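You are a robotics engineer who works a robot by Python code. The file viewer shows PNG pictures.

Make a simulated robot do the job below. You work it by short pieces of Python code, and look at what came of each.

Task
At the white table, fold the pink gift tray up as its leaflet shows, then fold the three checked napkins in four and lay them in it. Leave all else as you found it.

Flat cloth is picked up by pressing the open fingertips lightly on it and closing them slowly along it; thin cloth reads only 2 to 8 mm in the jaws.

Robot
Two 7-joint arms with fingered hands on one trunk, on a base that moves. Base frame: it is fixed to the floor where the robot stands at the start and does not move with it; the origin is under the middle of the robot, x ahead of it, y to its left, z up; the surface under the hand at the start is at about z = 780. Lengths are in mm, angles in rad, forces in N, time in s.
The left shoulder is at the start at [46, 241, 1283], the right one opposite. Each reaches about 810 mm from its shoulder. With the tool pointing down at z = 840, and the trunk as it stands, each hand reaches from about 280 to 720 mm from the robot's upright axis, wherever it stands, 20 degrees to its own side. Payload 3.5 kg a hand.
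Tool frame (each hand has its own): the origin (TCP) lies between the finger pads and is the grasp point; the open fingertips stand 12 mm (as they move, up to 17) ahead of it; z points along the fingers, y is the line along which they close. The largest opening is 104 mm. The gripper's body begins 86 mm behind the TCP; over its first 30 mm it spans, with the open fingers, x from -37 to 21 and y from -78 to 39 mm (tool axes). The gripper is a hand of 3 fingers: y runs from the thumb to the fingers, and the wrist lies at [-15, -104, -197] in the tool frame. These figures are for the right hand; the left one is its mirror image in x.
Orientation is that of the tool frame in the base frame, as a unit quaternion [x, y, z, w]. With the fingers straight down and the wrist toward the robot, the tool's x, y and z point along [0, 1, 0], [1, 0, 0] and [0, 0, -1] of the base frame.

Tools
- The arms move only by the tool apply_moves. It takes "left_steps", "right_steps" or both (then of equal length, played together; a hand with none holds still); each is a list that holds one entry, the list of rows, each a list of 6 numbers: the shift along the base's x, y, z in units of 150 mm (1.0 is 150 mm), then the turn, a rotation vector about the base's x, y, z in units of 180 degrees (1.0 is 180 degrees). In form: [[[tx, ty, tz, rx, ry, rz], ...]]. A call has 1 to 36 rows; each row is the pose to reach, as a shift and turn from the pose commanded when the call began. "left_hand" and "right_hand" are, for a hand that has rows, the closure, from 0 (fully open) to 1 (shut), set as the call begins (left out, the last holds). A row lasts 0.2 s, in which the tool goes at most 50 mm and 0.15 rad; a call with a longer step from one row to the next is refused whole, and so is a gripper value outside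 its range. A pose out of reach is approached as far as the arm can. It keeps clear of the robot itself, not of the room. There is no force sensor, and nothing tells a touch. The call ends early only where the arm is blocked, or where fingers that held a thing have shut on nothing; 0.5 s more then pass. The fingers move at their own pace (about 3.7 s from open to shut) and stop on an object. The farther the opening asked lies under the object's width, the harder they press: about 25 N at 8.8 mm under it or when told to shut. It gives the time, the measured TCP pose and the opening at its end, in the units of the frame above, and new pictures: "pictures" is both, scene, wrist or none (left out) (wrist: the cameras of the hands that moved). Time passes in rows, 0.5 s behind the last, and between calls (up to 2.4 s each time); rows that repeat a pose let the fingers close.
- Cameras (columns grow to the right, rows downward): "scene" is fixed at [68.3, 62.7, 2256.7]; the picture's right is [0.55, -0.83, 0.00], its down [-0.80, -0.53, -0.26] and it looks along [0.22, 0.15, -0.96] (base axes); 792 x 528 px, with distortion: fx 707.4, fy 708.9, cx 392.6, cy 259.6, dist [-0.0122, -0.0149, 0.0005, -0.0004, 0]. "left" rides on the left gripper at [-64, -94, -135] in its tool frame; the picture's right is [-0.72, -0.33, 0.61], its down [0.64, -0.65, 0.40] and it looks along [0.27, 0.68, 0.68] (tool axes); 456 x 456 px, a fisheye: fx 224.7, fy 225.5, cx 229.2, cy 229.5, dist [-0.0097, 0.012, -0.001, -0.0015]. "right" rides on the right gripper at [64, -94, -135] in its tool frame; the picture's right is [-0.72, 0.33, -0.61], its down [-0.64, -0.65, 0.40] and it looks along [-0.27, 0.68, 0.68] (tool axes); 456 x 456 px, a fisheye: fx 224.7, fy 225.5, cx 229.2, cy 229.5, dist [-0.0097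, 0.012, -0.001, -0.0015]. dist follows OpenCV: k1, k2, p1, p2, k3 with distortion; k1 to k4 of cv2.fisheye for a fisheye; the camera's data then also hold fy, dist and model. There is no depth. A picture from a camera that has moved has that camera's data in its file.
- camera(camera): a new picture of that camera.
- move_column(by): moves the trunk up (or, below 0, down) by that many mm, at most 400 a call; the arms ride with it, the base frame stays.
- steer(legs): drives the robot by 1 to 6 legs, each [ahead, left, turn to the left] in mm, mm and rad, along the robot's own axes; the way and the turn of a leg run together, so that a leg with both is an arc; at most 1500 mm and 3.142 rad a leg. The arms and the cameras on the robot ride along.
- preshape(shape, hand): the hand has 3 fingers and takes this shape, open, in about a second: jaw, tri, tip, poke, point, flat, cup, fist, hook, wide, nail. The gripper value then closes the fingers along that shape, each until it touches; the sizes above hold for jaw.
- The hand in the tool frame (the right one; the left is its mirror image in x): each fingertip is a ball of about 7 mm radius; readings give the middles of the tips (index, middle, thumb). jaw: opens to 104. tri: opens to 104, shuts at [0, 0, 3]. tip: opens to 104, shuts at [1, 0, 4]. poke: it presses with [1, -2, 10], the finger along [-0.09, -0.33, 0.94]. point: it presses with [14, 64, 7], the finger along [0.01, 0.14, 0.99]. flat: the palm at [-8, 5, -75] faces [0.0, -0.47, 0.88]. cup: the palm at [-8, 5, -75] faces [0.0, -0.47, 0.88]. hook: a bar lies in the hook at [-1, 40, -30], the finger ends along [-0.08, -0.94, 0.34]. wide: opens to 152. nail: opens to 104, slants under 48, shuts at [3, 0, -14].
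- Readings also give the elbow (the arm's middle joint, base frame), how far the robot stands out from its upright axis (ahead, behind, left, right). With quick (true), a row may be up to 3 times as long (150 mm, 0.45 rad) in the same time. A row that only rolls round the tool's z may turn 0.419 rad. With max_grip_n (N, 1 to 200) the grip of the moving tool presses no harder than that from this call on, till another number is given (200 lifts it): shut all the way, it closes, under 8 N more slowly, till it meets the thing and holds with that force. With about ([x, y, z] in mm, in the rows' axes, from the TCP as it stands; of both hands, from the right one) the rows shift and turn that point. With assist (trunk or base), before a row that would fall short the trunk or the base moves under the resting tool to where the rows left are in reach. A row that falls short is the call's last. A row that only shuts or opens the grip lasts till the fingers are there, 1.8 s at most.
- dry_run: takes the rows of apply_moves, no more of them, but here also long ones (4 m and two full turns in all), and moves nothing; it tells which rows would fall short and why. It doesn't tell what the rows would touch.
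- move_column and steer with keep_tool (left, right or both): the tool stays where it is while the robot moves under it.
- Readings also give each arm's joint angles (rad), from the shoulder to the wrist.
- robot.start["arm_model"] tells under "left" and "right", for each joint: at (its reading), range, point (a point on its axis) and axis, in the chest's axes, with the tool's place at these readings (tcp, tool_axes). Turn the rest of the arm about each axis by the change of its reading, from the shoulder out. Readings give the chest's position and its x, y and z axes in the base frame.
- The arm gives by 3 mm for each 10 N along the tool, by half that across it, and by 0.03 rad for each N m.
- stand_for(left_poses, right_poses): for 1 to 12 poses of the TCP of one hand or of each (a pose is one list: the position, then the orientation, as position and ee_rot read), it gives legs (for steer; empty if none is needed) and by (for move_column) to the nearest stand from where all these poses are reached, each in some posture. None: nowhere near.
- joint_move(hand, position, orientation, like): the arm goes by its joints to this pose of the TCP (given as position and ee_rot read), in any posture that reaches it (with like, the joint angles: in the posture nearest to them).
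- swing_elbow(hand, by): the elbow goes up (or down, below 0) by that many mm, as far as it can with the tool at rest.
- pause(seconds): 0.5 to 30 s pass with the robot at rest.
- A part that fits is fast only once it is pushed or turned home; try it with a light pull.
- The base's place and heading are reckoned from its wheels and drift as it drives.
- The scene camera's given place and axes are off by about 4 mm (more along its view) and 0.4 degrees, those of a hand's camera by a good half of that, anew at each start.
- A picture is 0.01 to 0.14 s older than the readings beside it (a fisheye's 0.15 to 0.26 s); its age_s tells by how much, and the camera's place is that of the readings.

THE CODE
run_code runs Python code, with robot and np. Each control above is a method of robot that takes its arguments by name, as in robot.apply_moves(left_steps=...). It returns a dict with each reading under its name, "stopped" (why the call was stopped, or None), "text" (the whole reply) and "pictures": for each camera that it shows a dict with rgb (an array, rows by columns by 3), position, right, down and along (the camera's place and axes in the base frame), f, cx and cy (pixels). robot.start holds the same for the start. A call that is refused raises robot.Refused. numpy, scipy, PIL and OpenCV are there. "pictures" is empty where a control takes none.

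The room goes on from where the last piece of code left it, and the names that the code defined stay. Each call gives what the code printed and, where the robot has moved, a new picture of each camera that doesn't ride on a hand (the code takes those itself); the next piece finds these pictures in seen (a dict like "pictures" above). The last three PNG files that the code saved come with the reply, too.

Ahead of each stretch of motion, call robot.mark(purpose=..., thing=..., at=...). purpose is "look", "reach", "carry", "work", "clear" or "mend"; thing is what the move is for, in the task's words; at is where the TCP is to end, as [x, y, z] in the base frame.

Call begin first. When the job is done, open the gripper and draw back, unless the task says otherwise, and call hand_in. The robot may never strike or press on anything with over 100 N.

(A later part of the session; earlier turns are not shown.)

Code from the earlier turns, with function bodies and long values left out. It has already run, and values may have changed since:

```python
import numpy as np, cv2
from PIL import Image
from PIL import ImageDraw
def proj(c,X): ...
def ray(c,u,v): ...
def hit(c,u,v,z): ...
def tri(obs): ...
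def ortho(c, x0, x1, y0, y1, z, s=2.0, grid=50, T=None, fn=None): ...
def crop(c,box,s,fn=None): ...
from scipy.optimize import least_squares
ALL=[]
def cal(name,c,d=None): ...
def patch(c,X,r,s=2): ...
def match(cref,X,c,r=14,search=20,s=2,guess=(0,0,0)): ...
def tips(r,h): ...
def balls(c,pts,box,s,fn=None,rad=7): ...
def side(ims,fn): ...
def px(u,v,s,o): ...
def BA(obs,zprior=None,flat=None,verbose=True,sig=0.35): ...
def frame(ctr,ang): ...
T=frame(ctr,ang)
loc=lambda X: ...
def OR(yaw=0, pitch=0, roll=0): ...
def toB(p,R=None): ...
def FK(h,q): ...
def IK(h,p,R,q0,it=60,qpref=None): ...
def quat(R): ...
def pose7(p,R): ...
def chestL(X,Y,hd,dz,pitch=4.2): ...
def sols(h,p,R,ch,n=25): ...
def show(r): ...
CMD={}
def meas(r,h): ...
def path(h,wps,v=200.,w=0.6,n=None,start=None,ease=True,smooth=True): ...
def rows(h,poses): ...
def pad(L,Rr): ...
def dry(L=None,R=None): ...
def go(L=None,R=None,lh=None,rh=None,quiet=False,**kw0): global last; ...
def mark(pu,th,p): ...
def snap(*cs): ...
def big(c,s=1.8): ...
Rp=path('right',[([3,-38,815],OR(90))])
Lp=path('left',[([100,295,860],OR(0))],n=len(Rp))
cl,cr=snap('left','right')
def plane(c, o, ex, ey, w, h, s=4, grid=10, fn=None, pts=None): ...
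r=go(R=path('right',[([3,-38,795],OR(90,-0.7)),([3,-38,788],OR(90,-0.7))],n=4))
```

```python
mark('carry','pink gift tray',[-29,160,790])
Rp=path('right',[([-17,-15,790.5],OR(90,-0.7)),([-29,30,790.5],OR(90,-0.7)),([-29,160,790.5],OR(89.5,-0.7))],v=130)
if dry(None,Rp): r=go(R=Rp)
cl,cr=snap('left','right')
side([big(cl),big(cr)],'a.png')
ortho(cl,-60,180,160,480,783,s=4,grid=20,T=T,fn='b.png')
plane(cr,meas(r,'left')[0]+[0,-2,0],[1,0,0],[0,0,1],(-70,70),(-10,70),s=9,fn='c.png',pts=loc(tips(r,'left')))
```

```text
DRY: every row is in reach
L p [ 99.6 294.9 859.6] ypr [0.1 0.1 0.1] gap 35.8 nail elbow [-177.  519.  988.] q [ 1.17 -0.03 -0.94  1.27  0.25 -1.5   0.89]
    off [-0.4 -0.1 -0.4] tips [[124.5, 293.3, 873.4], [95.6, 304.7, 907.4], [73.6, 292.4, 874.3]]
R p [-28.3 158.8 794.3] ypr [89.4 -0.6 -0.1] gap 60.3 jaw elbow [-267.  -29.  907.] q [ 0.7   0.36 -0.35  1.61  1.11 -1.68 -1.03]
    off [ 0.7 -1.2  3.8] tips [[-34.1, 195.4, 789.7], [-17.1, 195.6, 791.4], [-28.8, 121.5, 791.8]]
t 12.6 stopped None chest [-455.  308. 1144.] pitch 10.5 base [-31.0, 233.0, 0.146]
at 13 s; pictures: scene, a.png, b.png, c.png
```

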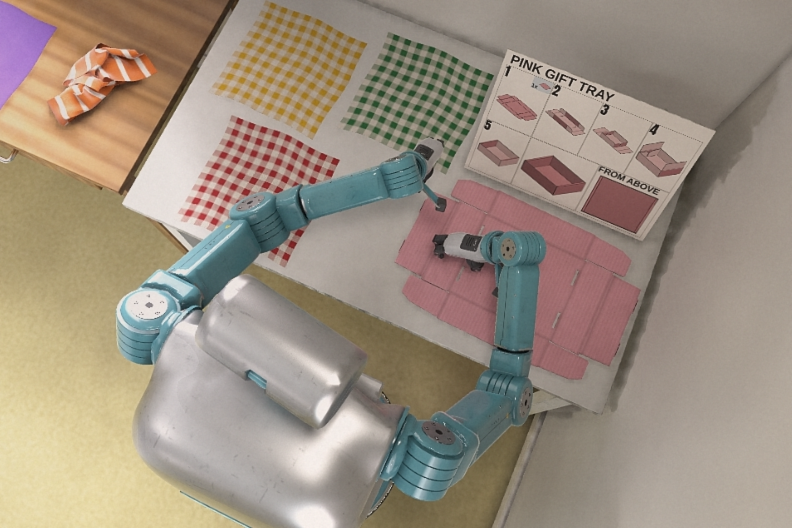

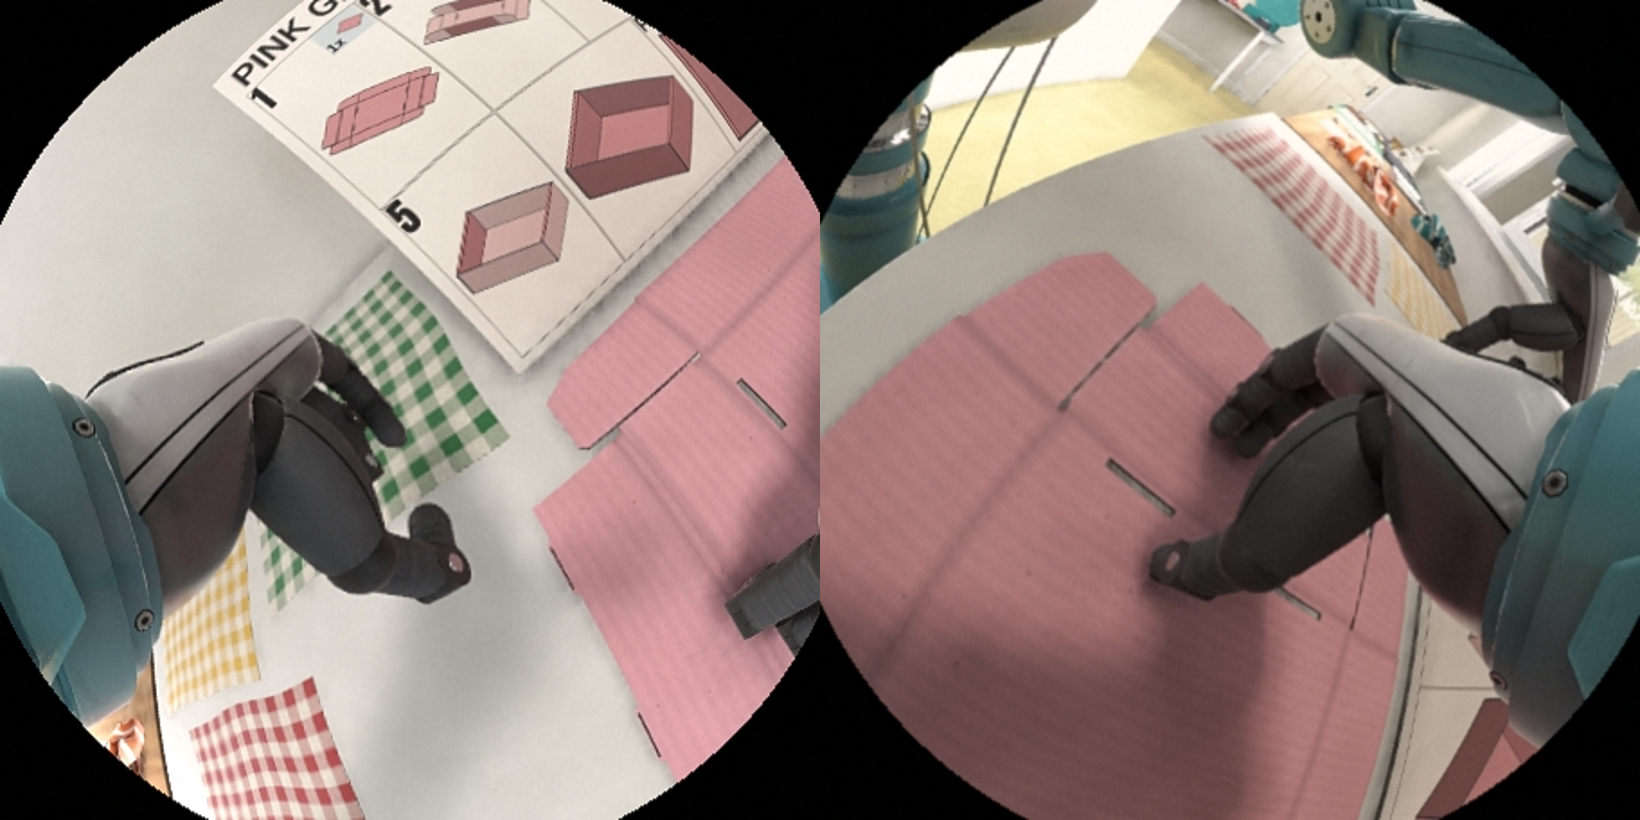

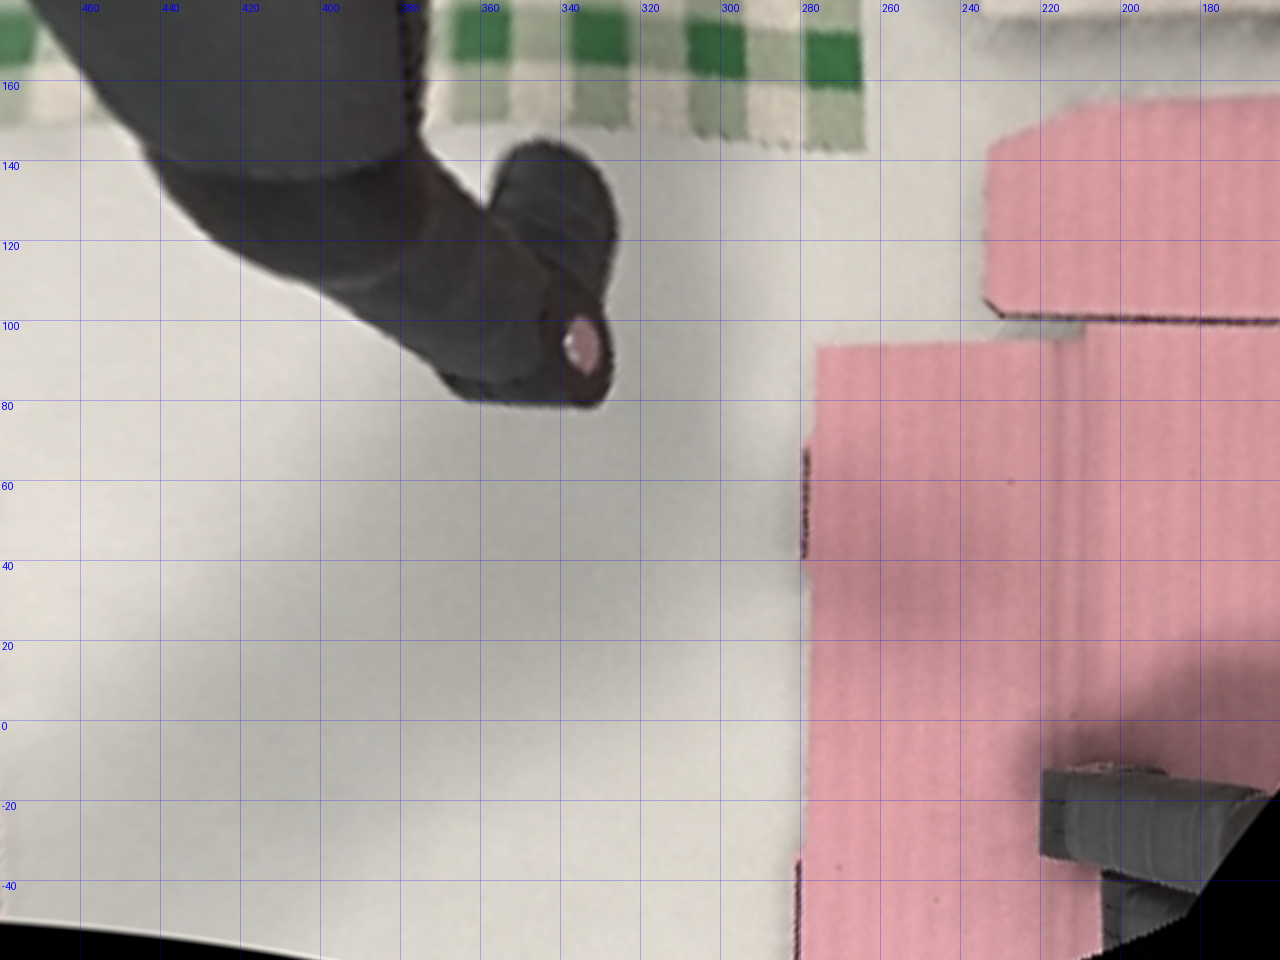

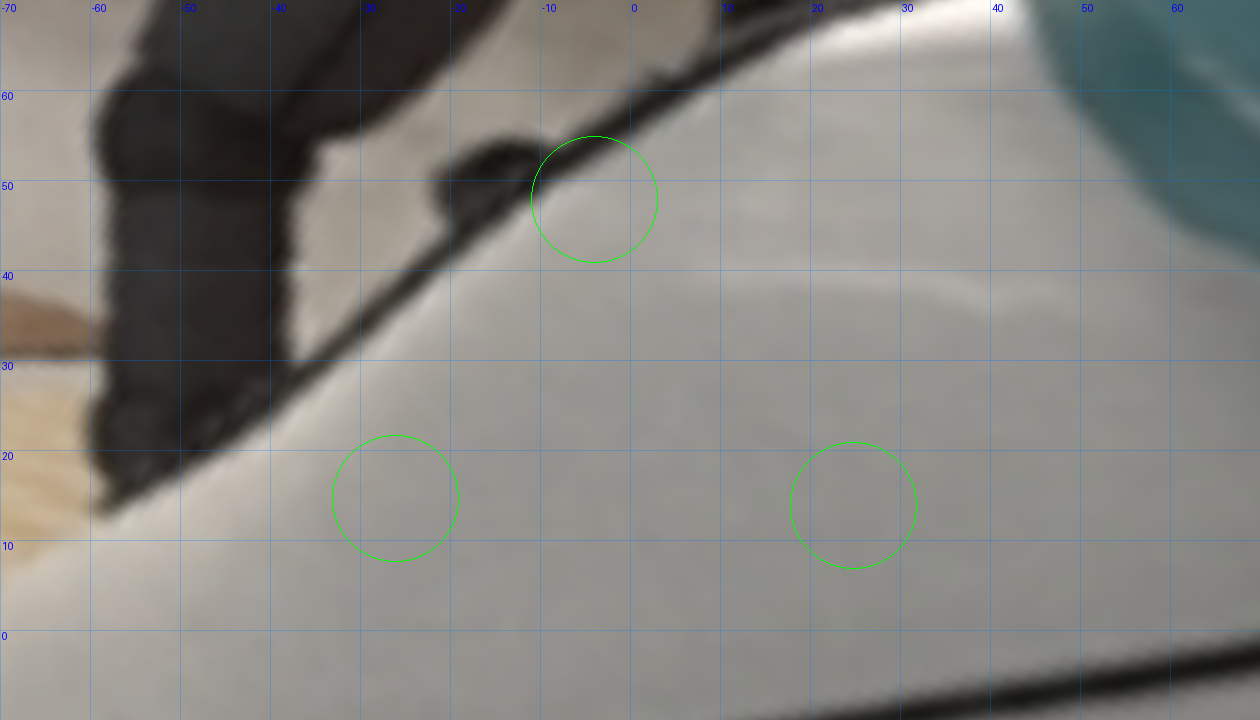

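```python
from scipy.ndimage import map_coordinates
EDG=[((160.3,-110),(160.3,110),'wall')]
Q=[((157.3,120),(153.7,181),'eartop'),((152,187),(143.5,205.5),'earcham'),((139,208),(108,208),'eartip'),((93.6,192),(91.7,247),'inside'),((88,250),(72,250),'inend'),((30,250),(0,250),'inend')]
E=[]
for sx in (1,-1):
    for sy in (1,-1):
        for a,b,n in Q+[((160.3,0),(160.3,110),'wall')]:
            a=np.array(a,float);b=np.array(b,float);d=(b-a)/np.linalg.norm(b-a);nr=np.array([d[1],-d[0]])
            for t in np.linspace(0,1,max(2,int(np.linalg.norm(b-a)/6))): E.append(((a+(b-a)*t)*[sx,sy],nr*[sx,sy],n+('F' if sx>0 else 'N')+('L' if sy>0 else 'R')))
def R2(a): a=np.radians(a);return np.array([[np.cos(a),-np.sin(a)],[np.sin(a),np.cos(a)]])
def edges(c,pose,zt,th=2.,rng_=6,sel=None):
    im=c['rgb'].astype(float);out=[];cp=loc(c['position'])
    for p,n,nm in E:
        if sel and not sel(nm): continue
        P2=R2(pose[2])@p+pose[:2];n2=R2(pose[2])@n
        z=zt-th*(1 if n2@(cp[:2]-P2)>0 else 0)
        t=np.arange(-rng_,rng_+.01,.25);W=toB(np.c_[P2+t[:,None]*n2,np.full(len(t),z)])
        uv=proj(c,W)
        if uv.min()<3 or uv[:,0].max()>im.shape[1]-3 or uv[:,1].max()>im.shape[0]-3: continue
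        v=np.stack([map_coordinates(im[...,k],uv[:,::-1].T,order=1) for k in range(3)],-1)
        ch=(v[:,0]-v[:,1])/(v[:,0]+v[:,1]+1)
        if v[:4,0].mean()<95 or v[-4:,1].mean()<85 or ch[:4].mean()<.11 or abs(ch[-4:].mean())>.06: continue
        # share of table colour, from the green channel and chroma
        tab=v[-4:].mean(0);m=(ch[:4].mean()+ch[-4:].mean())/2
        i=np.where((ch[:-1]>m)&(ch[1:]<=m))[0]
        if len(i)!=1: continue
        i=i[0];tt=t[i]+.25*(ch[i]-m)/(ch[i]-ch[i+1])
        out.append((p,n,nm,P2+tt*n2,np.linalg.norm(uv[-1]-uv[0])/(2*rng_)))
    return out
def fitblank(cs,pose,zt=781.,sel=None,verbose=True):
    pose=np.array(pose,float)
    for rg in (10,6,5):
        o=sum([edges(c,pose,zt,rng_=rg,sel=sel) for c in cs],[])
        f=lambda q:np.array([((X-(R2(q[2])@p+q[:2]))@(R2(q[2])@n))*min(w,1.5) for p,n,nm,X,w in o])
        s=least_squares(f,pose,loss='soft_l1',f_scale=.5);pose=s.x
    if verbose:
        g={}
        for (p,n,nm,X,w),e in zip(o,s.fun): g.setdefault(nm,[]).append(e/min(w,1.5))
        print(pose.round(2),len(o),{k:float(round(np.median(v),1)) for k,v in g.items()})
    return pose
for i in (1,2,3,4,5,6,7,8): print(i,ALL[i][0],end=' '); fitblank([cal(*ALL[i])],[1,2,0.3])
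cs=snap('scene')
for c in (cl,cr,cs): fitblank([c],[-4,26,-1.2])
```

```text
1 left [-0.08  0.96 -0.12] 188 {'eartopFL': 0.2, 'earchamFL': -0.2, 'eartipFL': 0.1, 'insideFL': -0.0, 'inendFL': 0.0, 'wallFL': -0.1, 'eartopFR': 0.0, 'earchamFR': -0.5, 'eartipFR': -0.5, 'insideFR': -0.2, 'inendFR': -0.1, 'wallFR': -0.2, 'eartopNL': 0.3, 'earchamNL': -0.3, 'eartipNL': -0.2, 'insideNL': -0.3, 'wallNL': -0.1, 'eartopNR': 0.4, 'earchamNR': -0.5, 'eartipNR': -0.2, 'insideNR': 0.0, 'inendNR': 0.0, 'wallNR': -0.2}
2 right [-0.03  0.81 -0.1 ] 175 {'eartopFL': -0.1, 'earchamFL': -0.3, 'eartipFL': -0.2, 'insideFL': -0.3, 'inendFL': -0.4, 'wallFL': -0.2, 'eartopFR': -0.2, 'earchamFR': -0.5, 'eartipFR': -0.4, 'insideFR': -0.5, 'inendFR': -0.1, 'wallFR': -0.2, 'eartopNL': 0.4, 'insideNL': 0.1, 'inendNL': -0.3, 'wallNL': -0.2, 'eartopNR': 0.3, 'earchamNR': -0.4, 'eartipNR': -0.4, 'insideNR': -0.0, 'inendNR': 0.3, 'wallNR': -0.2}
3 left [ 0.89  3.34 -0.11] 98 {'eartopFL': -0.2, 'earchamFL': -0.3, 'eartipFL': 0.5, 'insideFL': -0.4, 'inendFL': 0.1, 'wallFL': -0.3, 'eartopFR': 0.5, 'wallFR': -0.2, 'eartopNL': -0.1, 'earchamNL': -0.6, 'eartipNL': -0.4, 'insideNL': -0.3, 'inendNL': 0.1}
4 right [1.92 3.62 0.09] 130 {'eartopFL': -0.1, 'earchamFL': -0.6, 'eartipFL': 0.0, 'insideFL': -0.4, 'inendFL': -0.0, 'wallFL': -0.4, 'eartipFR': -0.2, 'insideFR': -0.3, 'eartopNL': 0.3, 'earchamNL': -0.1, 'eartipNL': -0.1, 'insideNL': -0.2, 'inendNL': -0.0, 'wallNL': -0.2, 'eartopNR': 0.2, 'earchamNR': -0.2, 'eartipNR': -0.3, 'insideNR': 0.0, 'wallNR': -0.1}
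5 left [-1.27  1.76 -0.37] 87 {'eartopFL': -0.3, 'earchamFL': -0.2, 'eartipFL': 1.6, 'insideFL': -0.4, 'inendFL': 0.5, 'wallFL': -0.5, 'wallFR': -0.5, 'earchamNL': -1.2, 'eartipNL': -0.9, 'insideNL': -0.6, 'inendNL': -0.1}
6 right [ 0.92  2.05 -0.04] 104 {'eartopFL': 0.6, 'earchamFL': 0.2, 'eartipFL': 0.1, 'insideFL': 0.4, 'inendFL': 0.3, 'eartopNL': 0.4, 'earchamNL': -0.3, 'eartipNL': -0.3, 'insideNL': -0.3, 'inendNL': 0.2, 'wallNL': -0.1, 'eartopNR': 0.4, 'earchamNR': 0.3, 'insideNR': -0.2, 'wallNR': -0.0}
7 left [1.53 1.77 0.  ] 68 {'eartopFL': 0.4, 'earchamFL': -0.2, 'eartipFL': -0.0, 'insideFL': -0.2, 'inendFL': 0.0, 'wallFL': 0.0, 'wallFR': -0.1, 'inendNL': -0.0}
8 right [2.93 2.68 0.42] 104 {'inendFL': -0.1, 'wallFL': -0.3, 'eartopFR': 0.1, 'wallFR': -0.4, 'eartopNL': 0.2, 'earchamNL': -0.1, 'eartipNL': -0.0, 'insideNL': 0.1, 'inendNL': -0.0, 'wallNL': -0.1, 'wallNR': -0.1}
[-1.88 28.39 -1.23] 71 {'eartopFL': 0.4, 'earchamFL': 0.0, 'eartipFL': -0.0, 'insideFL': -0.2, 'inendFL': -0.0, 'wallFL': -0.1, 'wallFR': -0.1, 'inendNL': -0.0}
[-0.62 33.4  -1.35] 68 {'eartopFL': 0.5, 'wallFL': 0.4, 'eartopNL': 0.5, 'earchamNL': -0.2, 'eartipNL': 0.1, 'insideNL': -0.2, 'inendNL': -0.2, 'wallNL': -0.0}
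[-2.75 28.04 -1.37] 183 {'eartopFL': -0.1, 'earchamFL': -0.4, 'eartipFL': -0.2, 'insideFL': 0.4, 'inendFL': -0.4, 'wallFL': -0.4, 'eartopFR': -0.0, 'earchamFR': -0.5, 'eartipFR': -0.4, 'insideFR': -0.2, 'inendFR': -0.3, 'wallFR': -0.4, 'eartopNL': -0.1, 'earchamNL': -0.5, 'eartipNL': -0.4, 'insideNL': -0.2, 'inendNL': -0.2, 'wallNL': -0.4, 'eartopNR': -0.1, 'earchamNR': -0.5, 'eartipNR': -0.1, 'insideNR': -0.5, 'inendNR': -0.1, 'wallNR': -0.5}
at 13 s; pictures: none, as the robot has not moved
```

```python
def blankT(pose):
    M=np.eye(3);M[:2,:2]=R2(pose[2])
    return lambda W: toB(np.asarray(W,float)@M.T+[pose[0],pose[1],0])
BP=np.array([-2,28.6,-1.3])
cr2=snap('right')
print(cr['position'],cr2['position'],cr['age_s'],cr2['age_s'])
fitblank([cr2],BP)
ortho(cr2,-180,180,-20,280,781,s=3.5,grid=20,T=blankT(BP),fn='a.png')
ortho(cr,-180,180,-20,280,781,s=3.5,grid=20,T=blankT(BP),fn='b.png')
```

```text
[432.40934819  57.96874607 930.4485039 ] [432.40934819  57.96874607 930.4485039 ] 0.208 0.208
[-0.59 33.49 -1.35] 68 {'eartopFL': 0.6, 'wallFL': 0.4, 'eartopNL': 0.4, 'earchamNL': -0.1, 'eartipNL': -0.0, 'insideNL': -0.1, 'inendNL': -0.1, 'wallNL': 0.0}
at 13 s; pictures: a.png, b.png
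```

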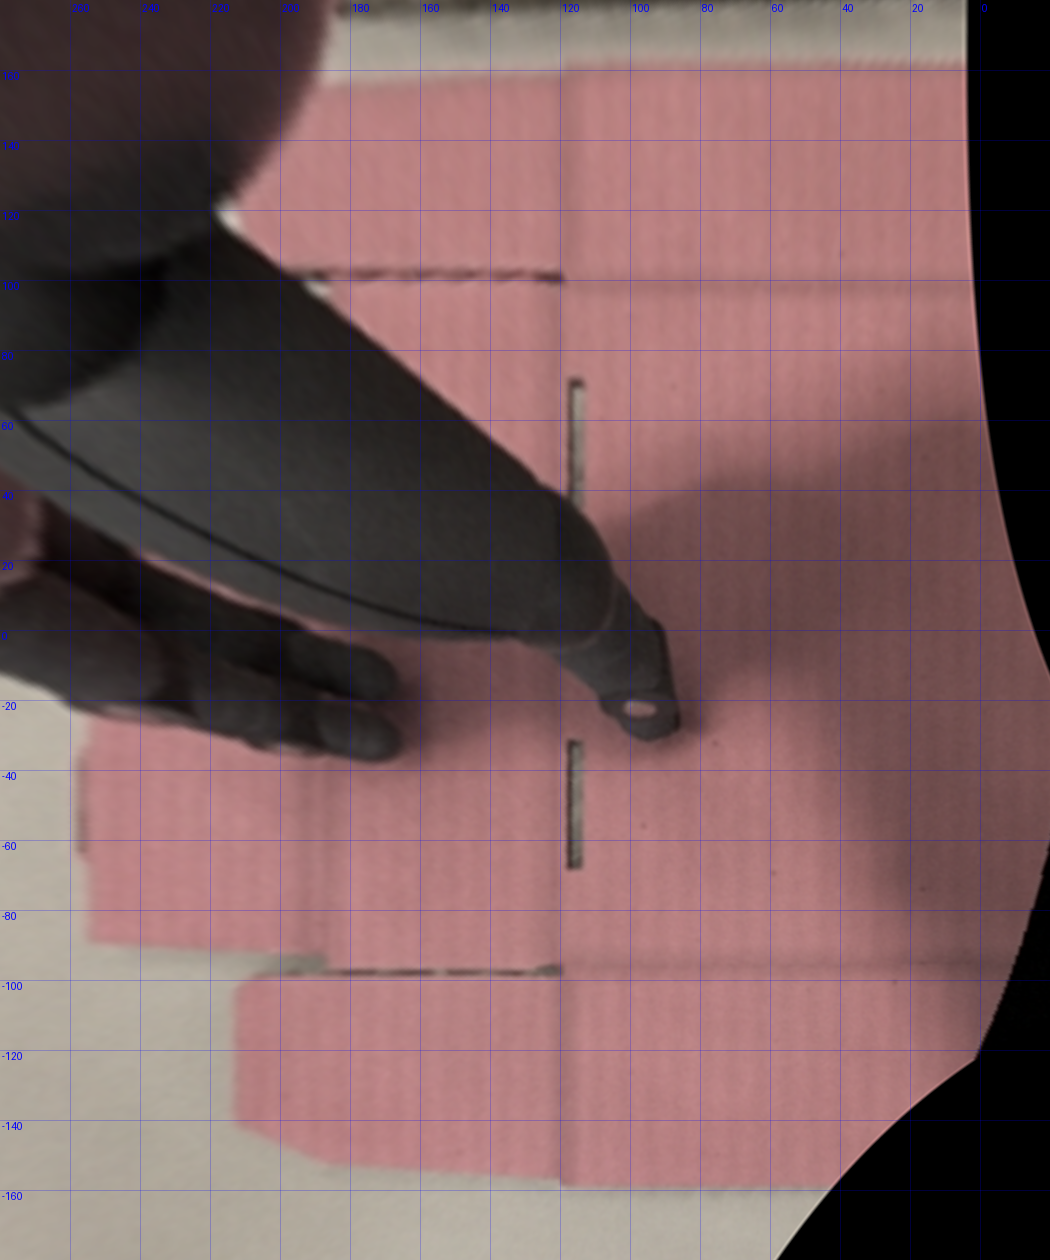

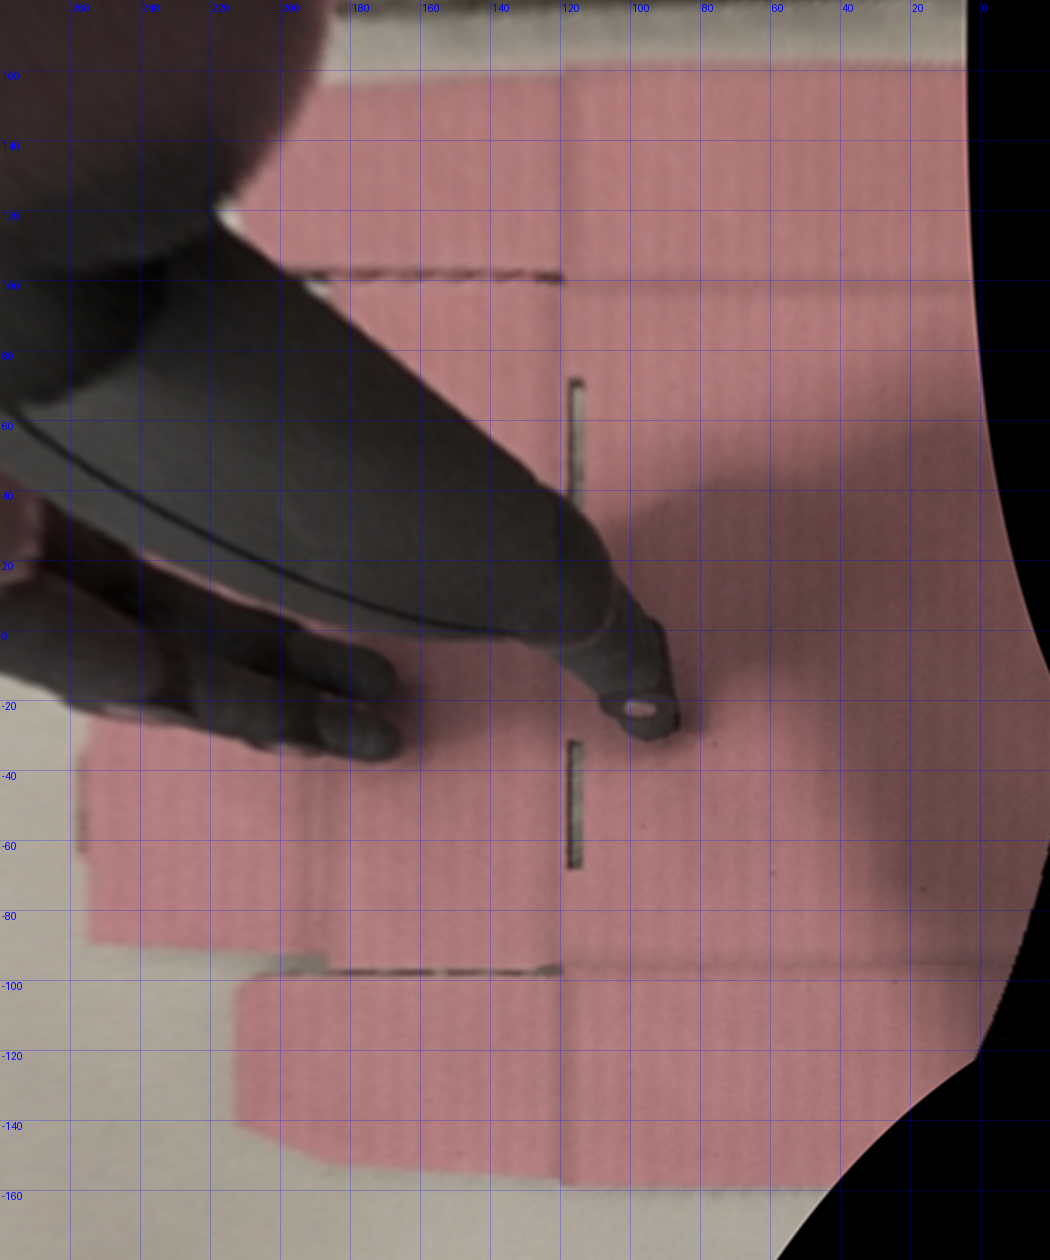

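```python
R1=path('right',[([-33,156,805],OR(88)),([-50,135,825],OR(78))],v=150)
R2_=path('right',[([-110,40,822],OR(35,3)),([-148,-22,792],OR(-1.3,5))],start=R1[-1])
L2=path('left',[([40,200,845],OR(-30)),([-12,102,812],OR(-65))],n=len(R2_))
dry([CMD['left']]*len(R1)+L2+[(np.array([-12,102,788]),OR(-65))],R1+R2_+[(np.array([-148,-22,776]),OR(-1.3,5))])
```

```text
DRY: every row is in reach
at 13 s; pictures: scene
```

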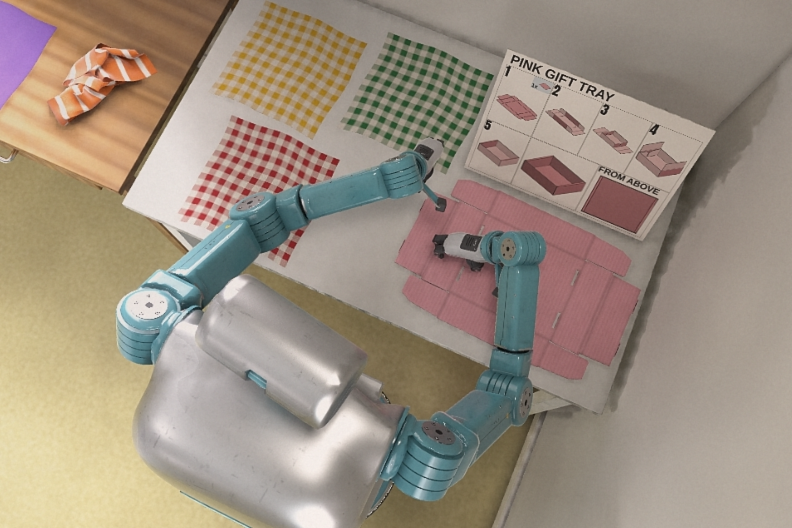

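```python
mark('reach','pink gift tray, near long wall',[-148,-22,803])
go(R=R1,quiet=True)
robot.preshape(shape='nail',hand='right')
R2_=path('right',[([-110,40,825],OR(35,3)),([-149,-22,803],OR(-1.3,5))])
L2=path('left',[([40,200,845],OR(-30)),([-12,102,806],OR(-65))],n=len(R2_))
r=go(L2,R2_,lh=1-60/104,rh=1-40/104)
print(r['left_fingertips'],r['right_fingertips'])
cl,cr=snap('left','right')
side([big(cl),big(cr)],'a.png')
for c in (cl,cr): fitblank([c],BP);fitblank([c],BP,zt=783)
plane(cl,meas(r,'right')[0]+[0,2,0],[-1,0,0],[0,0,1],(-70,70),(-40,70),s=8,fn='b.png',pts=loc(tips(r,'right')))
```

```text
L p [-12.  101.9 805.3] ypr [-64.9   0.1   0.1] gap 59.8 nail elbow [-171.  450. 1035.] q [ 1.37 -0.25 -1.49  0.95  1.12 -0.85  0.07]
    off [ 0.  -0.1 -0.7] tips [[2.5, 69.1, 811.0], [-4.8, 109.7, 853.1], [-27.8, 136.0, 810.0]]
R p [-149.5  -22.3  801.9] ypr [-1.5  4.7  0.1] gap 40.5 nail elbow [-516.   -8.  859.] q [-0.2   0.22  0.39  2.48  0.42 -1.42 -0.03]
    off [-0.5 -0.3 -1.1] tips [[-123.8, -22.0, 816.9], [-157.4, -31.2, 848.2], [-179.0, -19.7, 814.2]]
t 18.0 stopped None chest [-455.  309. 1144.] pitch 10.5 base [-31.0, 233.0, 0.146]
[[-0.8, 35.9, -5.6], [9.9, -3.9, -47.8], [0.1, -37.5, -4.8]] [[1.0, 26.8, -12.8], [-9.0, -3.8, -46.8], [1.9, -28.4, -14.7]]
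[-0.31 29.28 -1.1 ] 88 {'earchamFL': 1.8, 'eartipFL': -0.4, 'insideFL': 2.4, 'inendFL': 0.7, 'wallFL': 1.7, 'eartopFR': 0.6, 'earchamFR': -0.1, 'insideFR': 0.2, 'inendFR': -0.1, 'eartopNL': 0.7, 'insideNL': 0.3, 'wallNL': 0.1, 'eartopNR': 0.3, 'earchamNR': 0.3, 'eartipNR': 0.1, 'inendNR': 0.3, 'wallNR': -0.1}
[ 0.13 28.11 -0.99] 94 {'eartopFL': -0.0, 'earchamFL': -0.1, 'eartipFL': -0.3, 'insideFL': 0.2, 'inendFL': 0.1, 'wallFL': -0.8, 'eartopFR': -1.3, 'eartipFR': -1.1, 'insideFR': -1.7, 'eartopNL': 0.5, 'insideNL': 0.6, 'wallNL': -0.2, 'eartopNR': 0.1, 'earchamNR': -1.3, 'wallNR': -0.1}
[-1.22 26.8  -1.96] 121 {'eartopFL': -0.3, 'earchamFL': -0.1, 'insideFL': -0.4, 'inendFL': -0.3, 'wallFL': -0.6, 'eartopFR': -0.1, 'wallFR': -0.3, 'eartopNL': 0.3, 'earchamNL': -0.3, 'eartipNL': -0.1, 'insideNL': -0.2, 'inendNL': -0.6, 'wallNL': -0.1, 'eartopNR': 0.2, 'earchamNR': -0.4, 'eartipNR': -0.6, 'insideNR': 0.1, 'inendNR': -0.8, 'wallNR': -0.0}
[-2.55 23.65 -1.9 ] 77 {'inendFL': -0.3, 'eartopNL': 0.2, 'earchamNL': -0.0, 'eartipNL': 0.4, 'insideNL': 0.4, 'inendNL': -0.5, 'wallNL': -0.1, 'eartopNR': 0.2, 'earchamNR': -2.4, 'insideNR': 0.9, 'wallNR': -0.1}
at 18 s; pictures: scene, a.png, b.png
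```

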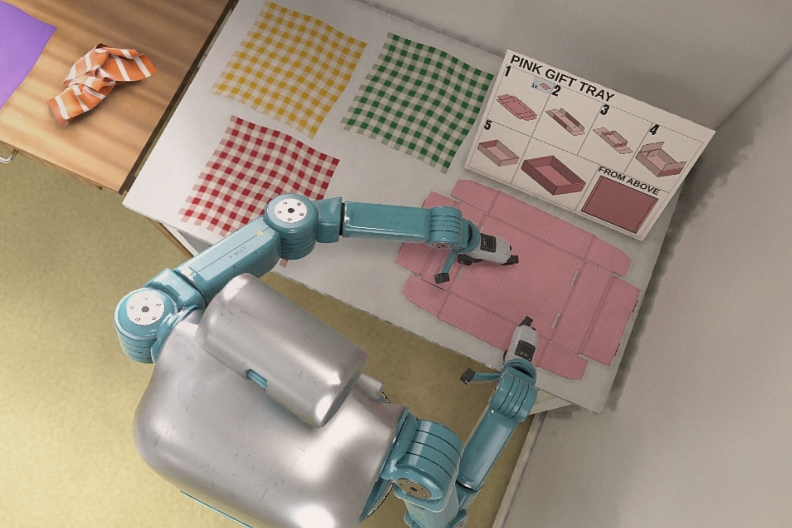

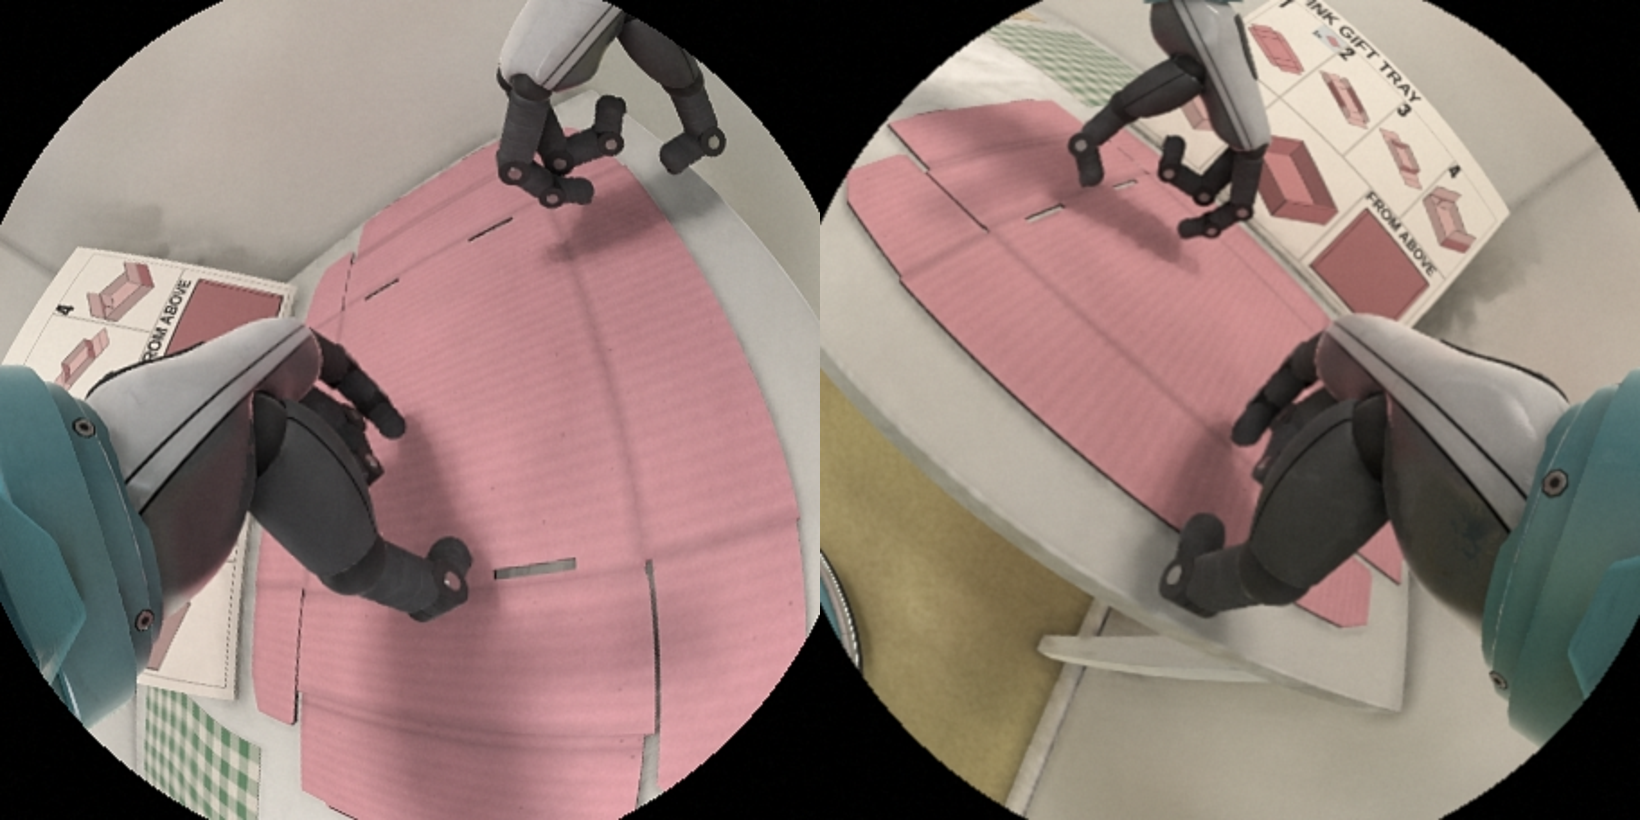

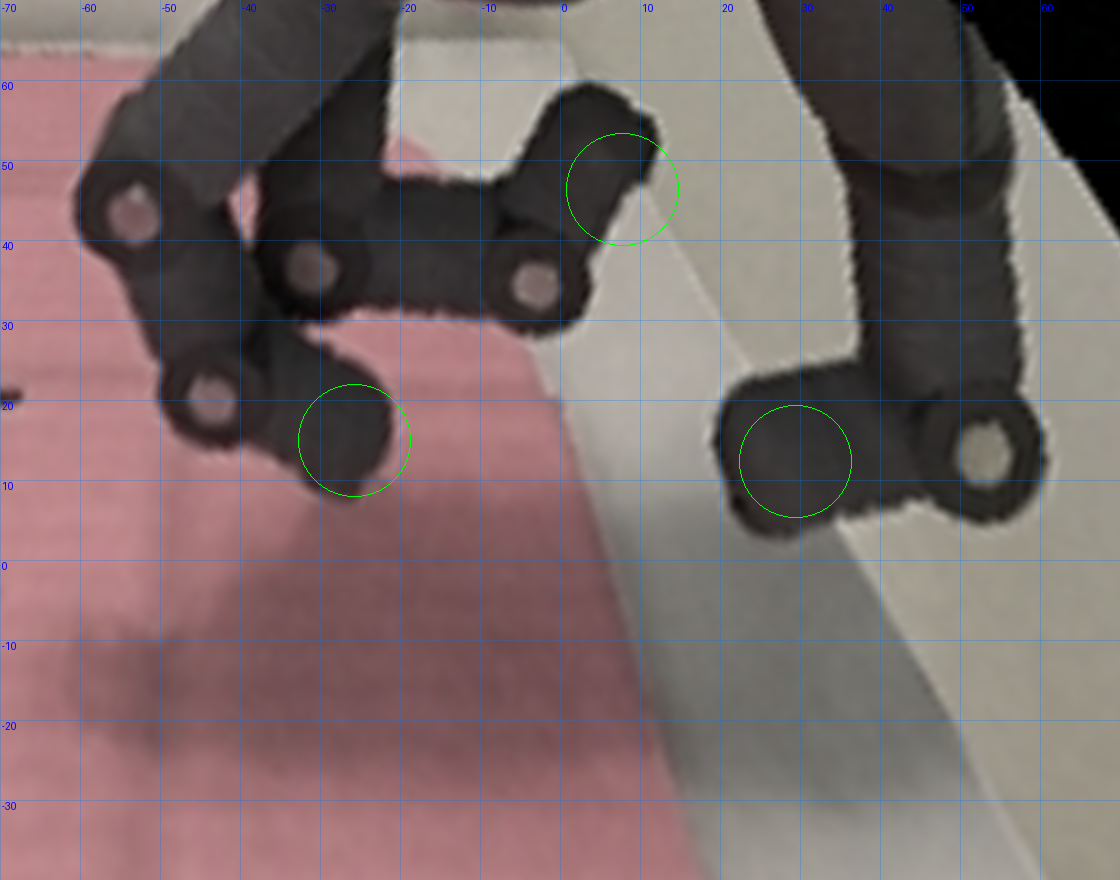

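```python
mark('reach','pink gift tray, near long wall',[-148,-22,775.5])
r=go(path('left',[([-11,98,790],None),([-11,98,781.5],None)],n=5),path('right',[([-148,-22,783],None),([-148,-22,775.5],None)],n=5))
print(r['left_fingertips'],r['right_fingertips'])
cl,cr=snap('left','right')
a=plane(cl,[-170,-20,780],[-1,0,0],[0,0,1],(-60,40),(-20,50),s=8,pts=loc(tips(r,'right')))
b=crop(cr,(170,250,270,350),8)
side([a,b],'a.png')
```

```text
L p [-10.5  97.1 786.4] ypr [-64.9  -0.    0.3] gap 60.1 nail elbow [-180.  436. 1029.] q [ 1.33 -0.3  -1.5   0.84  1.13 -0.8   0.01]
    off [ 0.5 -0.9  4.9] tips [[3.9, 64.2, 792.0], [-3.4, 104.7, 834.2], [-26.3, 131.1, 791.2]]
R p [-148.3  -23.6  775.4] ypr [-1.3  4.7 -0.1] gap 40.5 nail elbow [-530.  -15.  867.] q [-0.25  0.24  0.34  2.4   0.4  -1.29 -0.01]
    off [-0.3 -1.6 -0.1] tips [[-122.6, -23.2, 790.4], [-156.1, -32.4, 821.7], [-177.7, -21.0, 787.7]]
t 20.2 stopped None chest [-456.  309. 1145.] pitch 10.4 base [-31.0, 233.0, 0.146]
[[-0.8, 35.9, -5.6], [9.9, -3.9, -47.8], [0.1, -37.5, -4.8]] [[1.0, 26.8, -12.8], [-9.0, -3.8, -46.8], [1.9, -28.4, -14.7]]
at 20 s; pictures: scene, a.png
```

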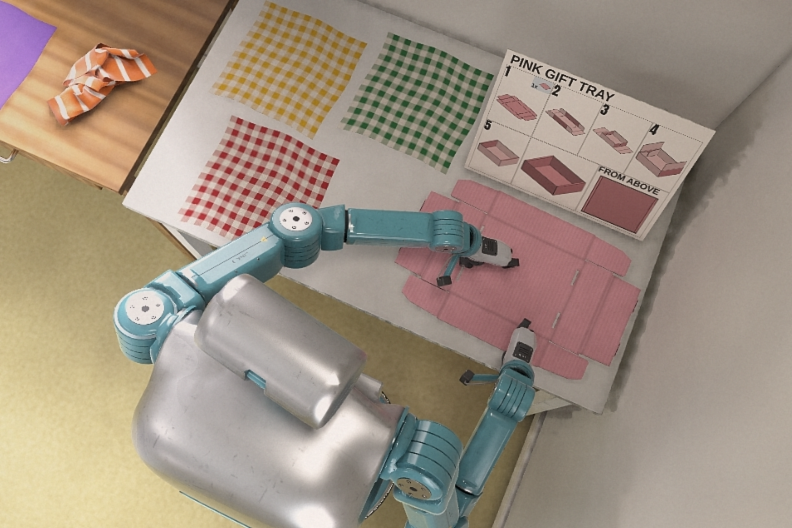

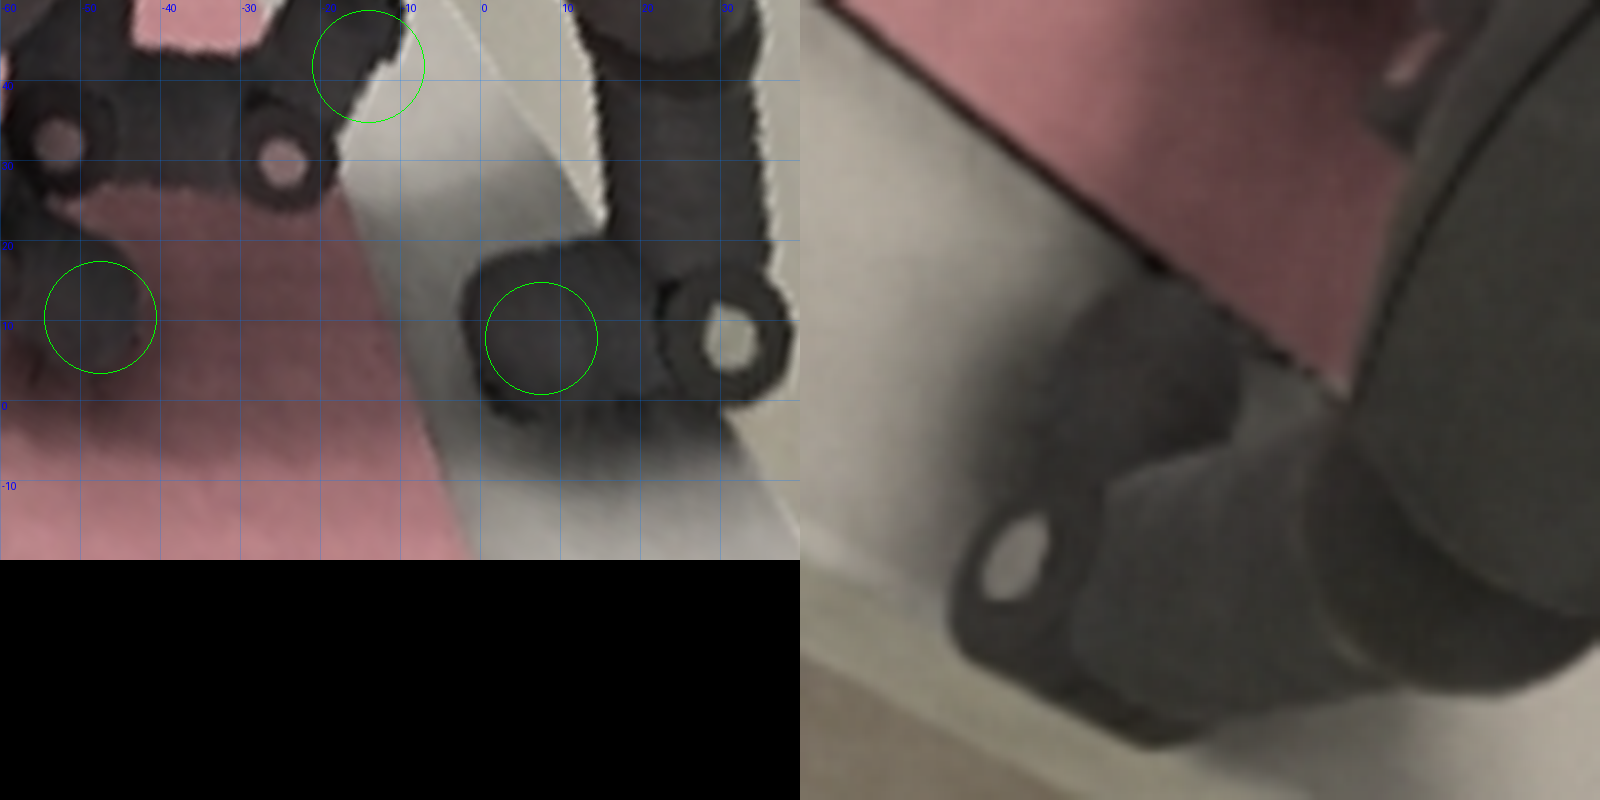

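```python
mark('work','pink gift tray, near long wall',[-137,-22,774.5])
r=go(R=path('right',[([-145,-22,774.5],None),([-136.5,-22,774.5],None)],n=4))
print(r['right_fingertips'])
cl,cr=snap('left','right')
a=plane(cl,[-170,-20,780],[-1,0,0],[0,0,1],(-60,40),(-20,50),s=8,pts=loc(tips(r,'right')))
b=crop(cr,(170,250,270,350),8)
side([a,b],'a.png')
for c in (cl,cr): fitblank([c],BP)
```

```text
L p [-10.9  97.2 786.3] ypr [-65.   -0.1   0.4] gap 59.9 nail elbow [-180.  436. 1029.] q [ 1.33 -0.3  -1.5   0.84  1.13 -0.81  0.01]
    off [ 0.1 -0.8  4.8] tips [[3.5, 64.3, 791.8], [-3.8, 104.7, 834.2], [-26.7, 131.3, 791.2]]
R p [-137.9  -23.7  774.9] ypr [-1.3  4.6 -0.2] gap 40.5 nail elbow [-519.  -17.  863.] q [-0.21  0.26  0.32  2.37  0.39 -1.3  -0.  ]
    off [-1.4 -1.7  0.4] tips [[-112.2, -23.2, 789.8], [-145.6, -32.4, 821.3], [-167.6, -21.7, 787.3]]
t 21.5 stopped None chest [-456.  309. 1145.] pitch 10.4 base [-31.0, 232.9, 0.146]
[[1.0, 26.8, -12.8], [-9.0, -3.8, -46.8], [1.3, -28.7, -14.8]]
[-0.11 29.8  -0.96] 56 {'eartipFL': -0.0, 'insideFL': 3.1, 'inendFL': 1.1, 'eartopFR': 0.6, 'insideFR': 0.3, 'insideNL': 0.3, 'wallNL': 0.1, 'eartopNR': -0.2, 'earchamNR': 0.1, 'inendNR': -0.1, 'wallNR': -0.1}
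[ 0.08 30.02 -1.23] 59 {'eartipFL': 0.8, 'inendFL': 0.1, 'eartopNL': 0.7, 'insideNL': -0.4, 'inendNL': 0.0, 'wallNL': -0.1, 'eartopNR': 0.1, 'earchamNR': 0.9, 'wallNR': -0.2}
at 22 s; pictures: scene, a.png
```

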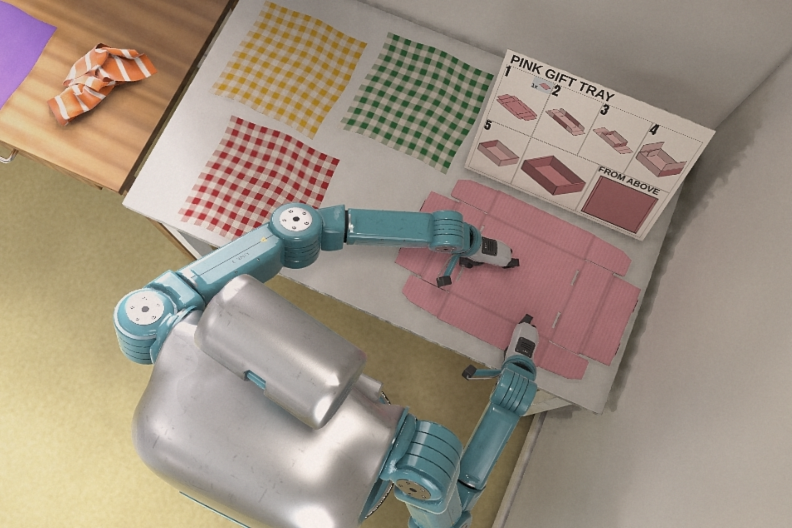

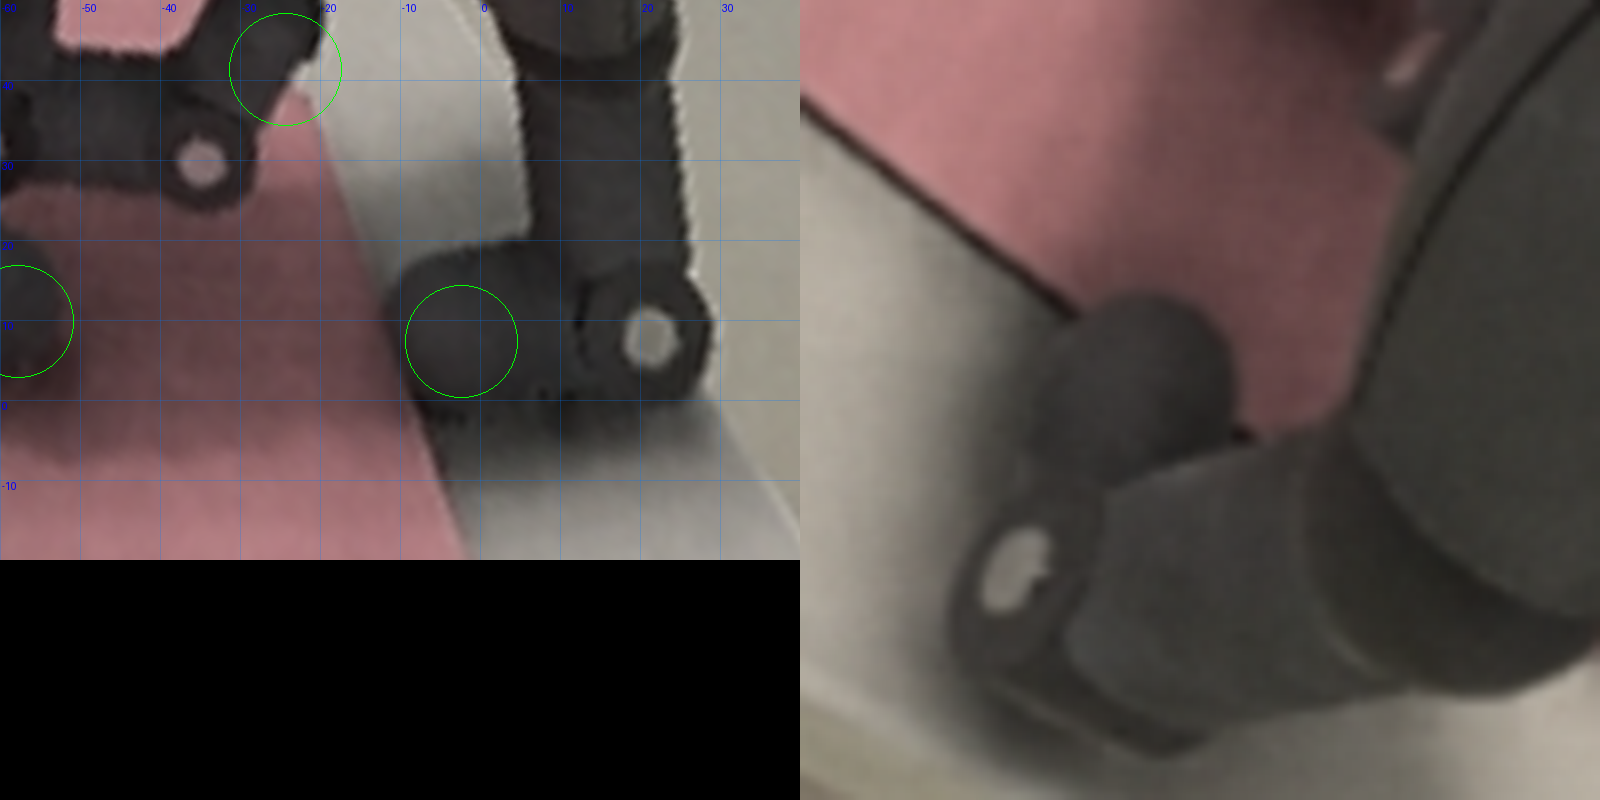

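```python
LW=63.8
u=np.r_[R2(-1.2)@[1,0],0]; ez=np.array([0,0,1.])
p0=np.array([-134.5,-22,775.0])
def arc(p0,u,th,L=LW,dr=0.): 
    t=np.radians(th); return p0+u*(L-(L+dr)*np.cos(t))+ez*(L+dr)*np.sin(t)
Rw=CMD['right'][1]
mark('work','pink gift tray, near long wall',arc(p0,u,25))
r=go(R=[(p0-[0,0,.5],Rw)]+[(arc(p0,u,t),Rw) for t in (3,8,14,20,25)])
print(r['right_fingertips'])
cl,cr=snap('left','right')
a=plane(cl,[-170,-20,780],[-1,0,0],[0,0,1],(-80,30),(-20,70),s=7,pts=loc(tips(r,'right')))
side([a,big(cr)],'a.png')
```

```text
L p [-10.1  98.  786. ] ypr [-65.1  -0.2   0.4] gap 59.6 nail elbow [-180.  436. 1029.] q [ 1.33 -0.3  -1.5   0.84  1.13 -0.81  0.01]
    off [0.9 0.  4.5] tips [[4.3, 65.1, 791.4], [-3.0, 105.4, 833.9], [-25.7, 131.8, 792.6]]
R p [-128.4  -23.2  801.1] ypr [-1.5  4.7 -0.1] gap 40.2 nail elbow [-498.  -28.  861.] q [-0.14  0.29  0.33  2.41  0.41 -1.41  0.04]
    off [ 0.1 -1.1 -0.9] tips [[-102.7, -22.8, 816.1], [-136.3, -31.9, 847.4], [-156.1, -21.0, 814.1]]
t 23.2 stopped None chest [-455.  309. 1145.] pitch 10.4 base [-31.0, 233.0, 0.146]
[[1.0, 26.8, -12.8], [-9.0, -3.8, -46.8], [1.5, -26.6, -15.2]]
at 23 s; pictures: scene, a.png
```

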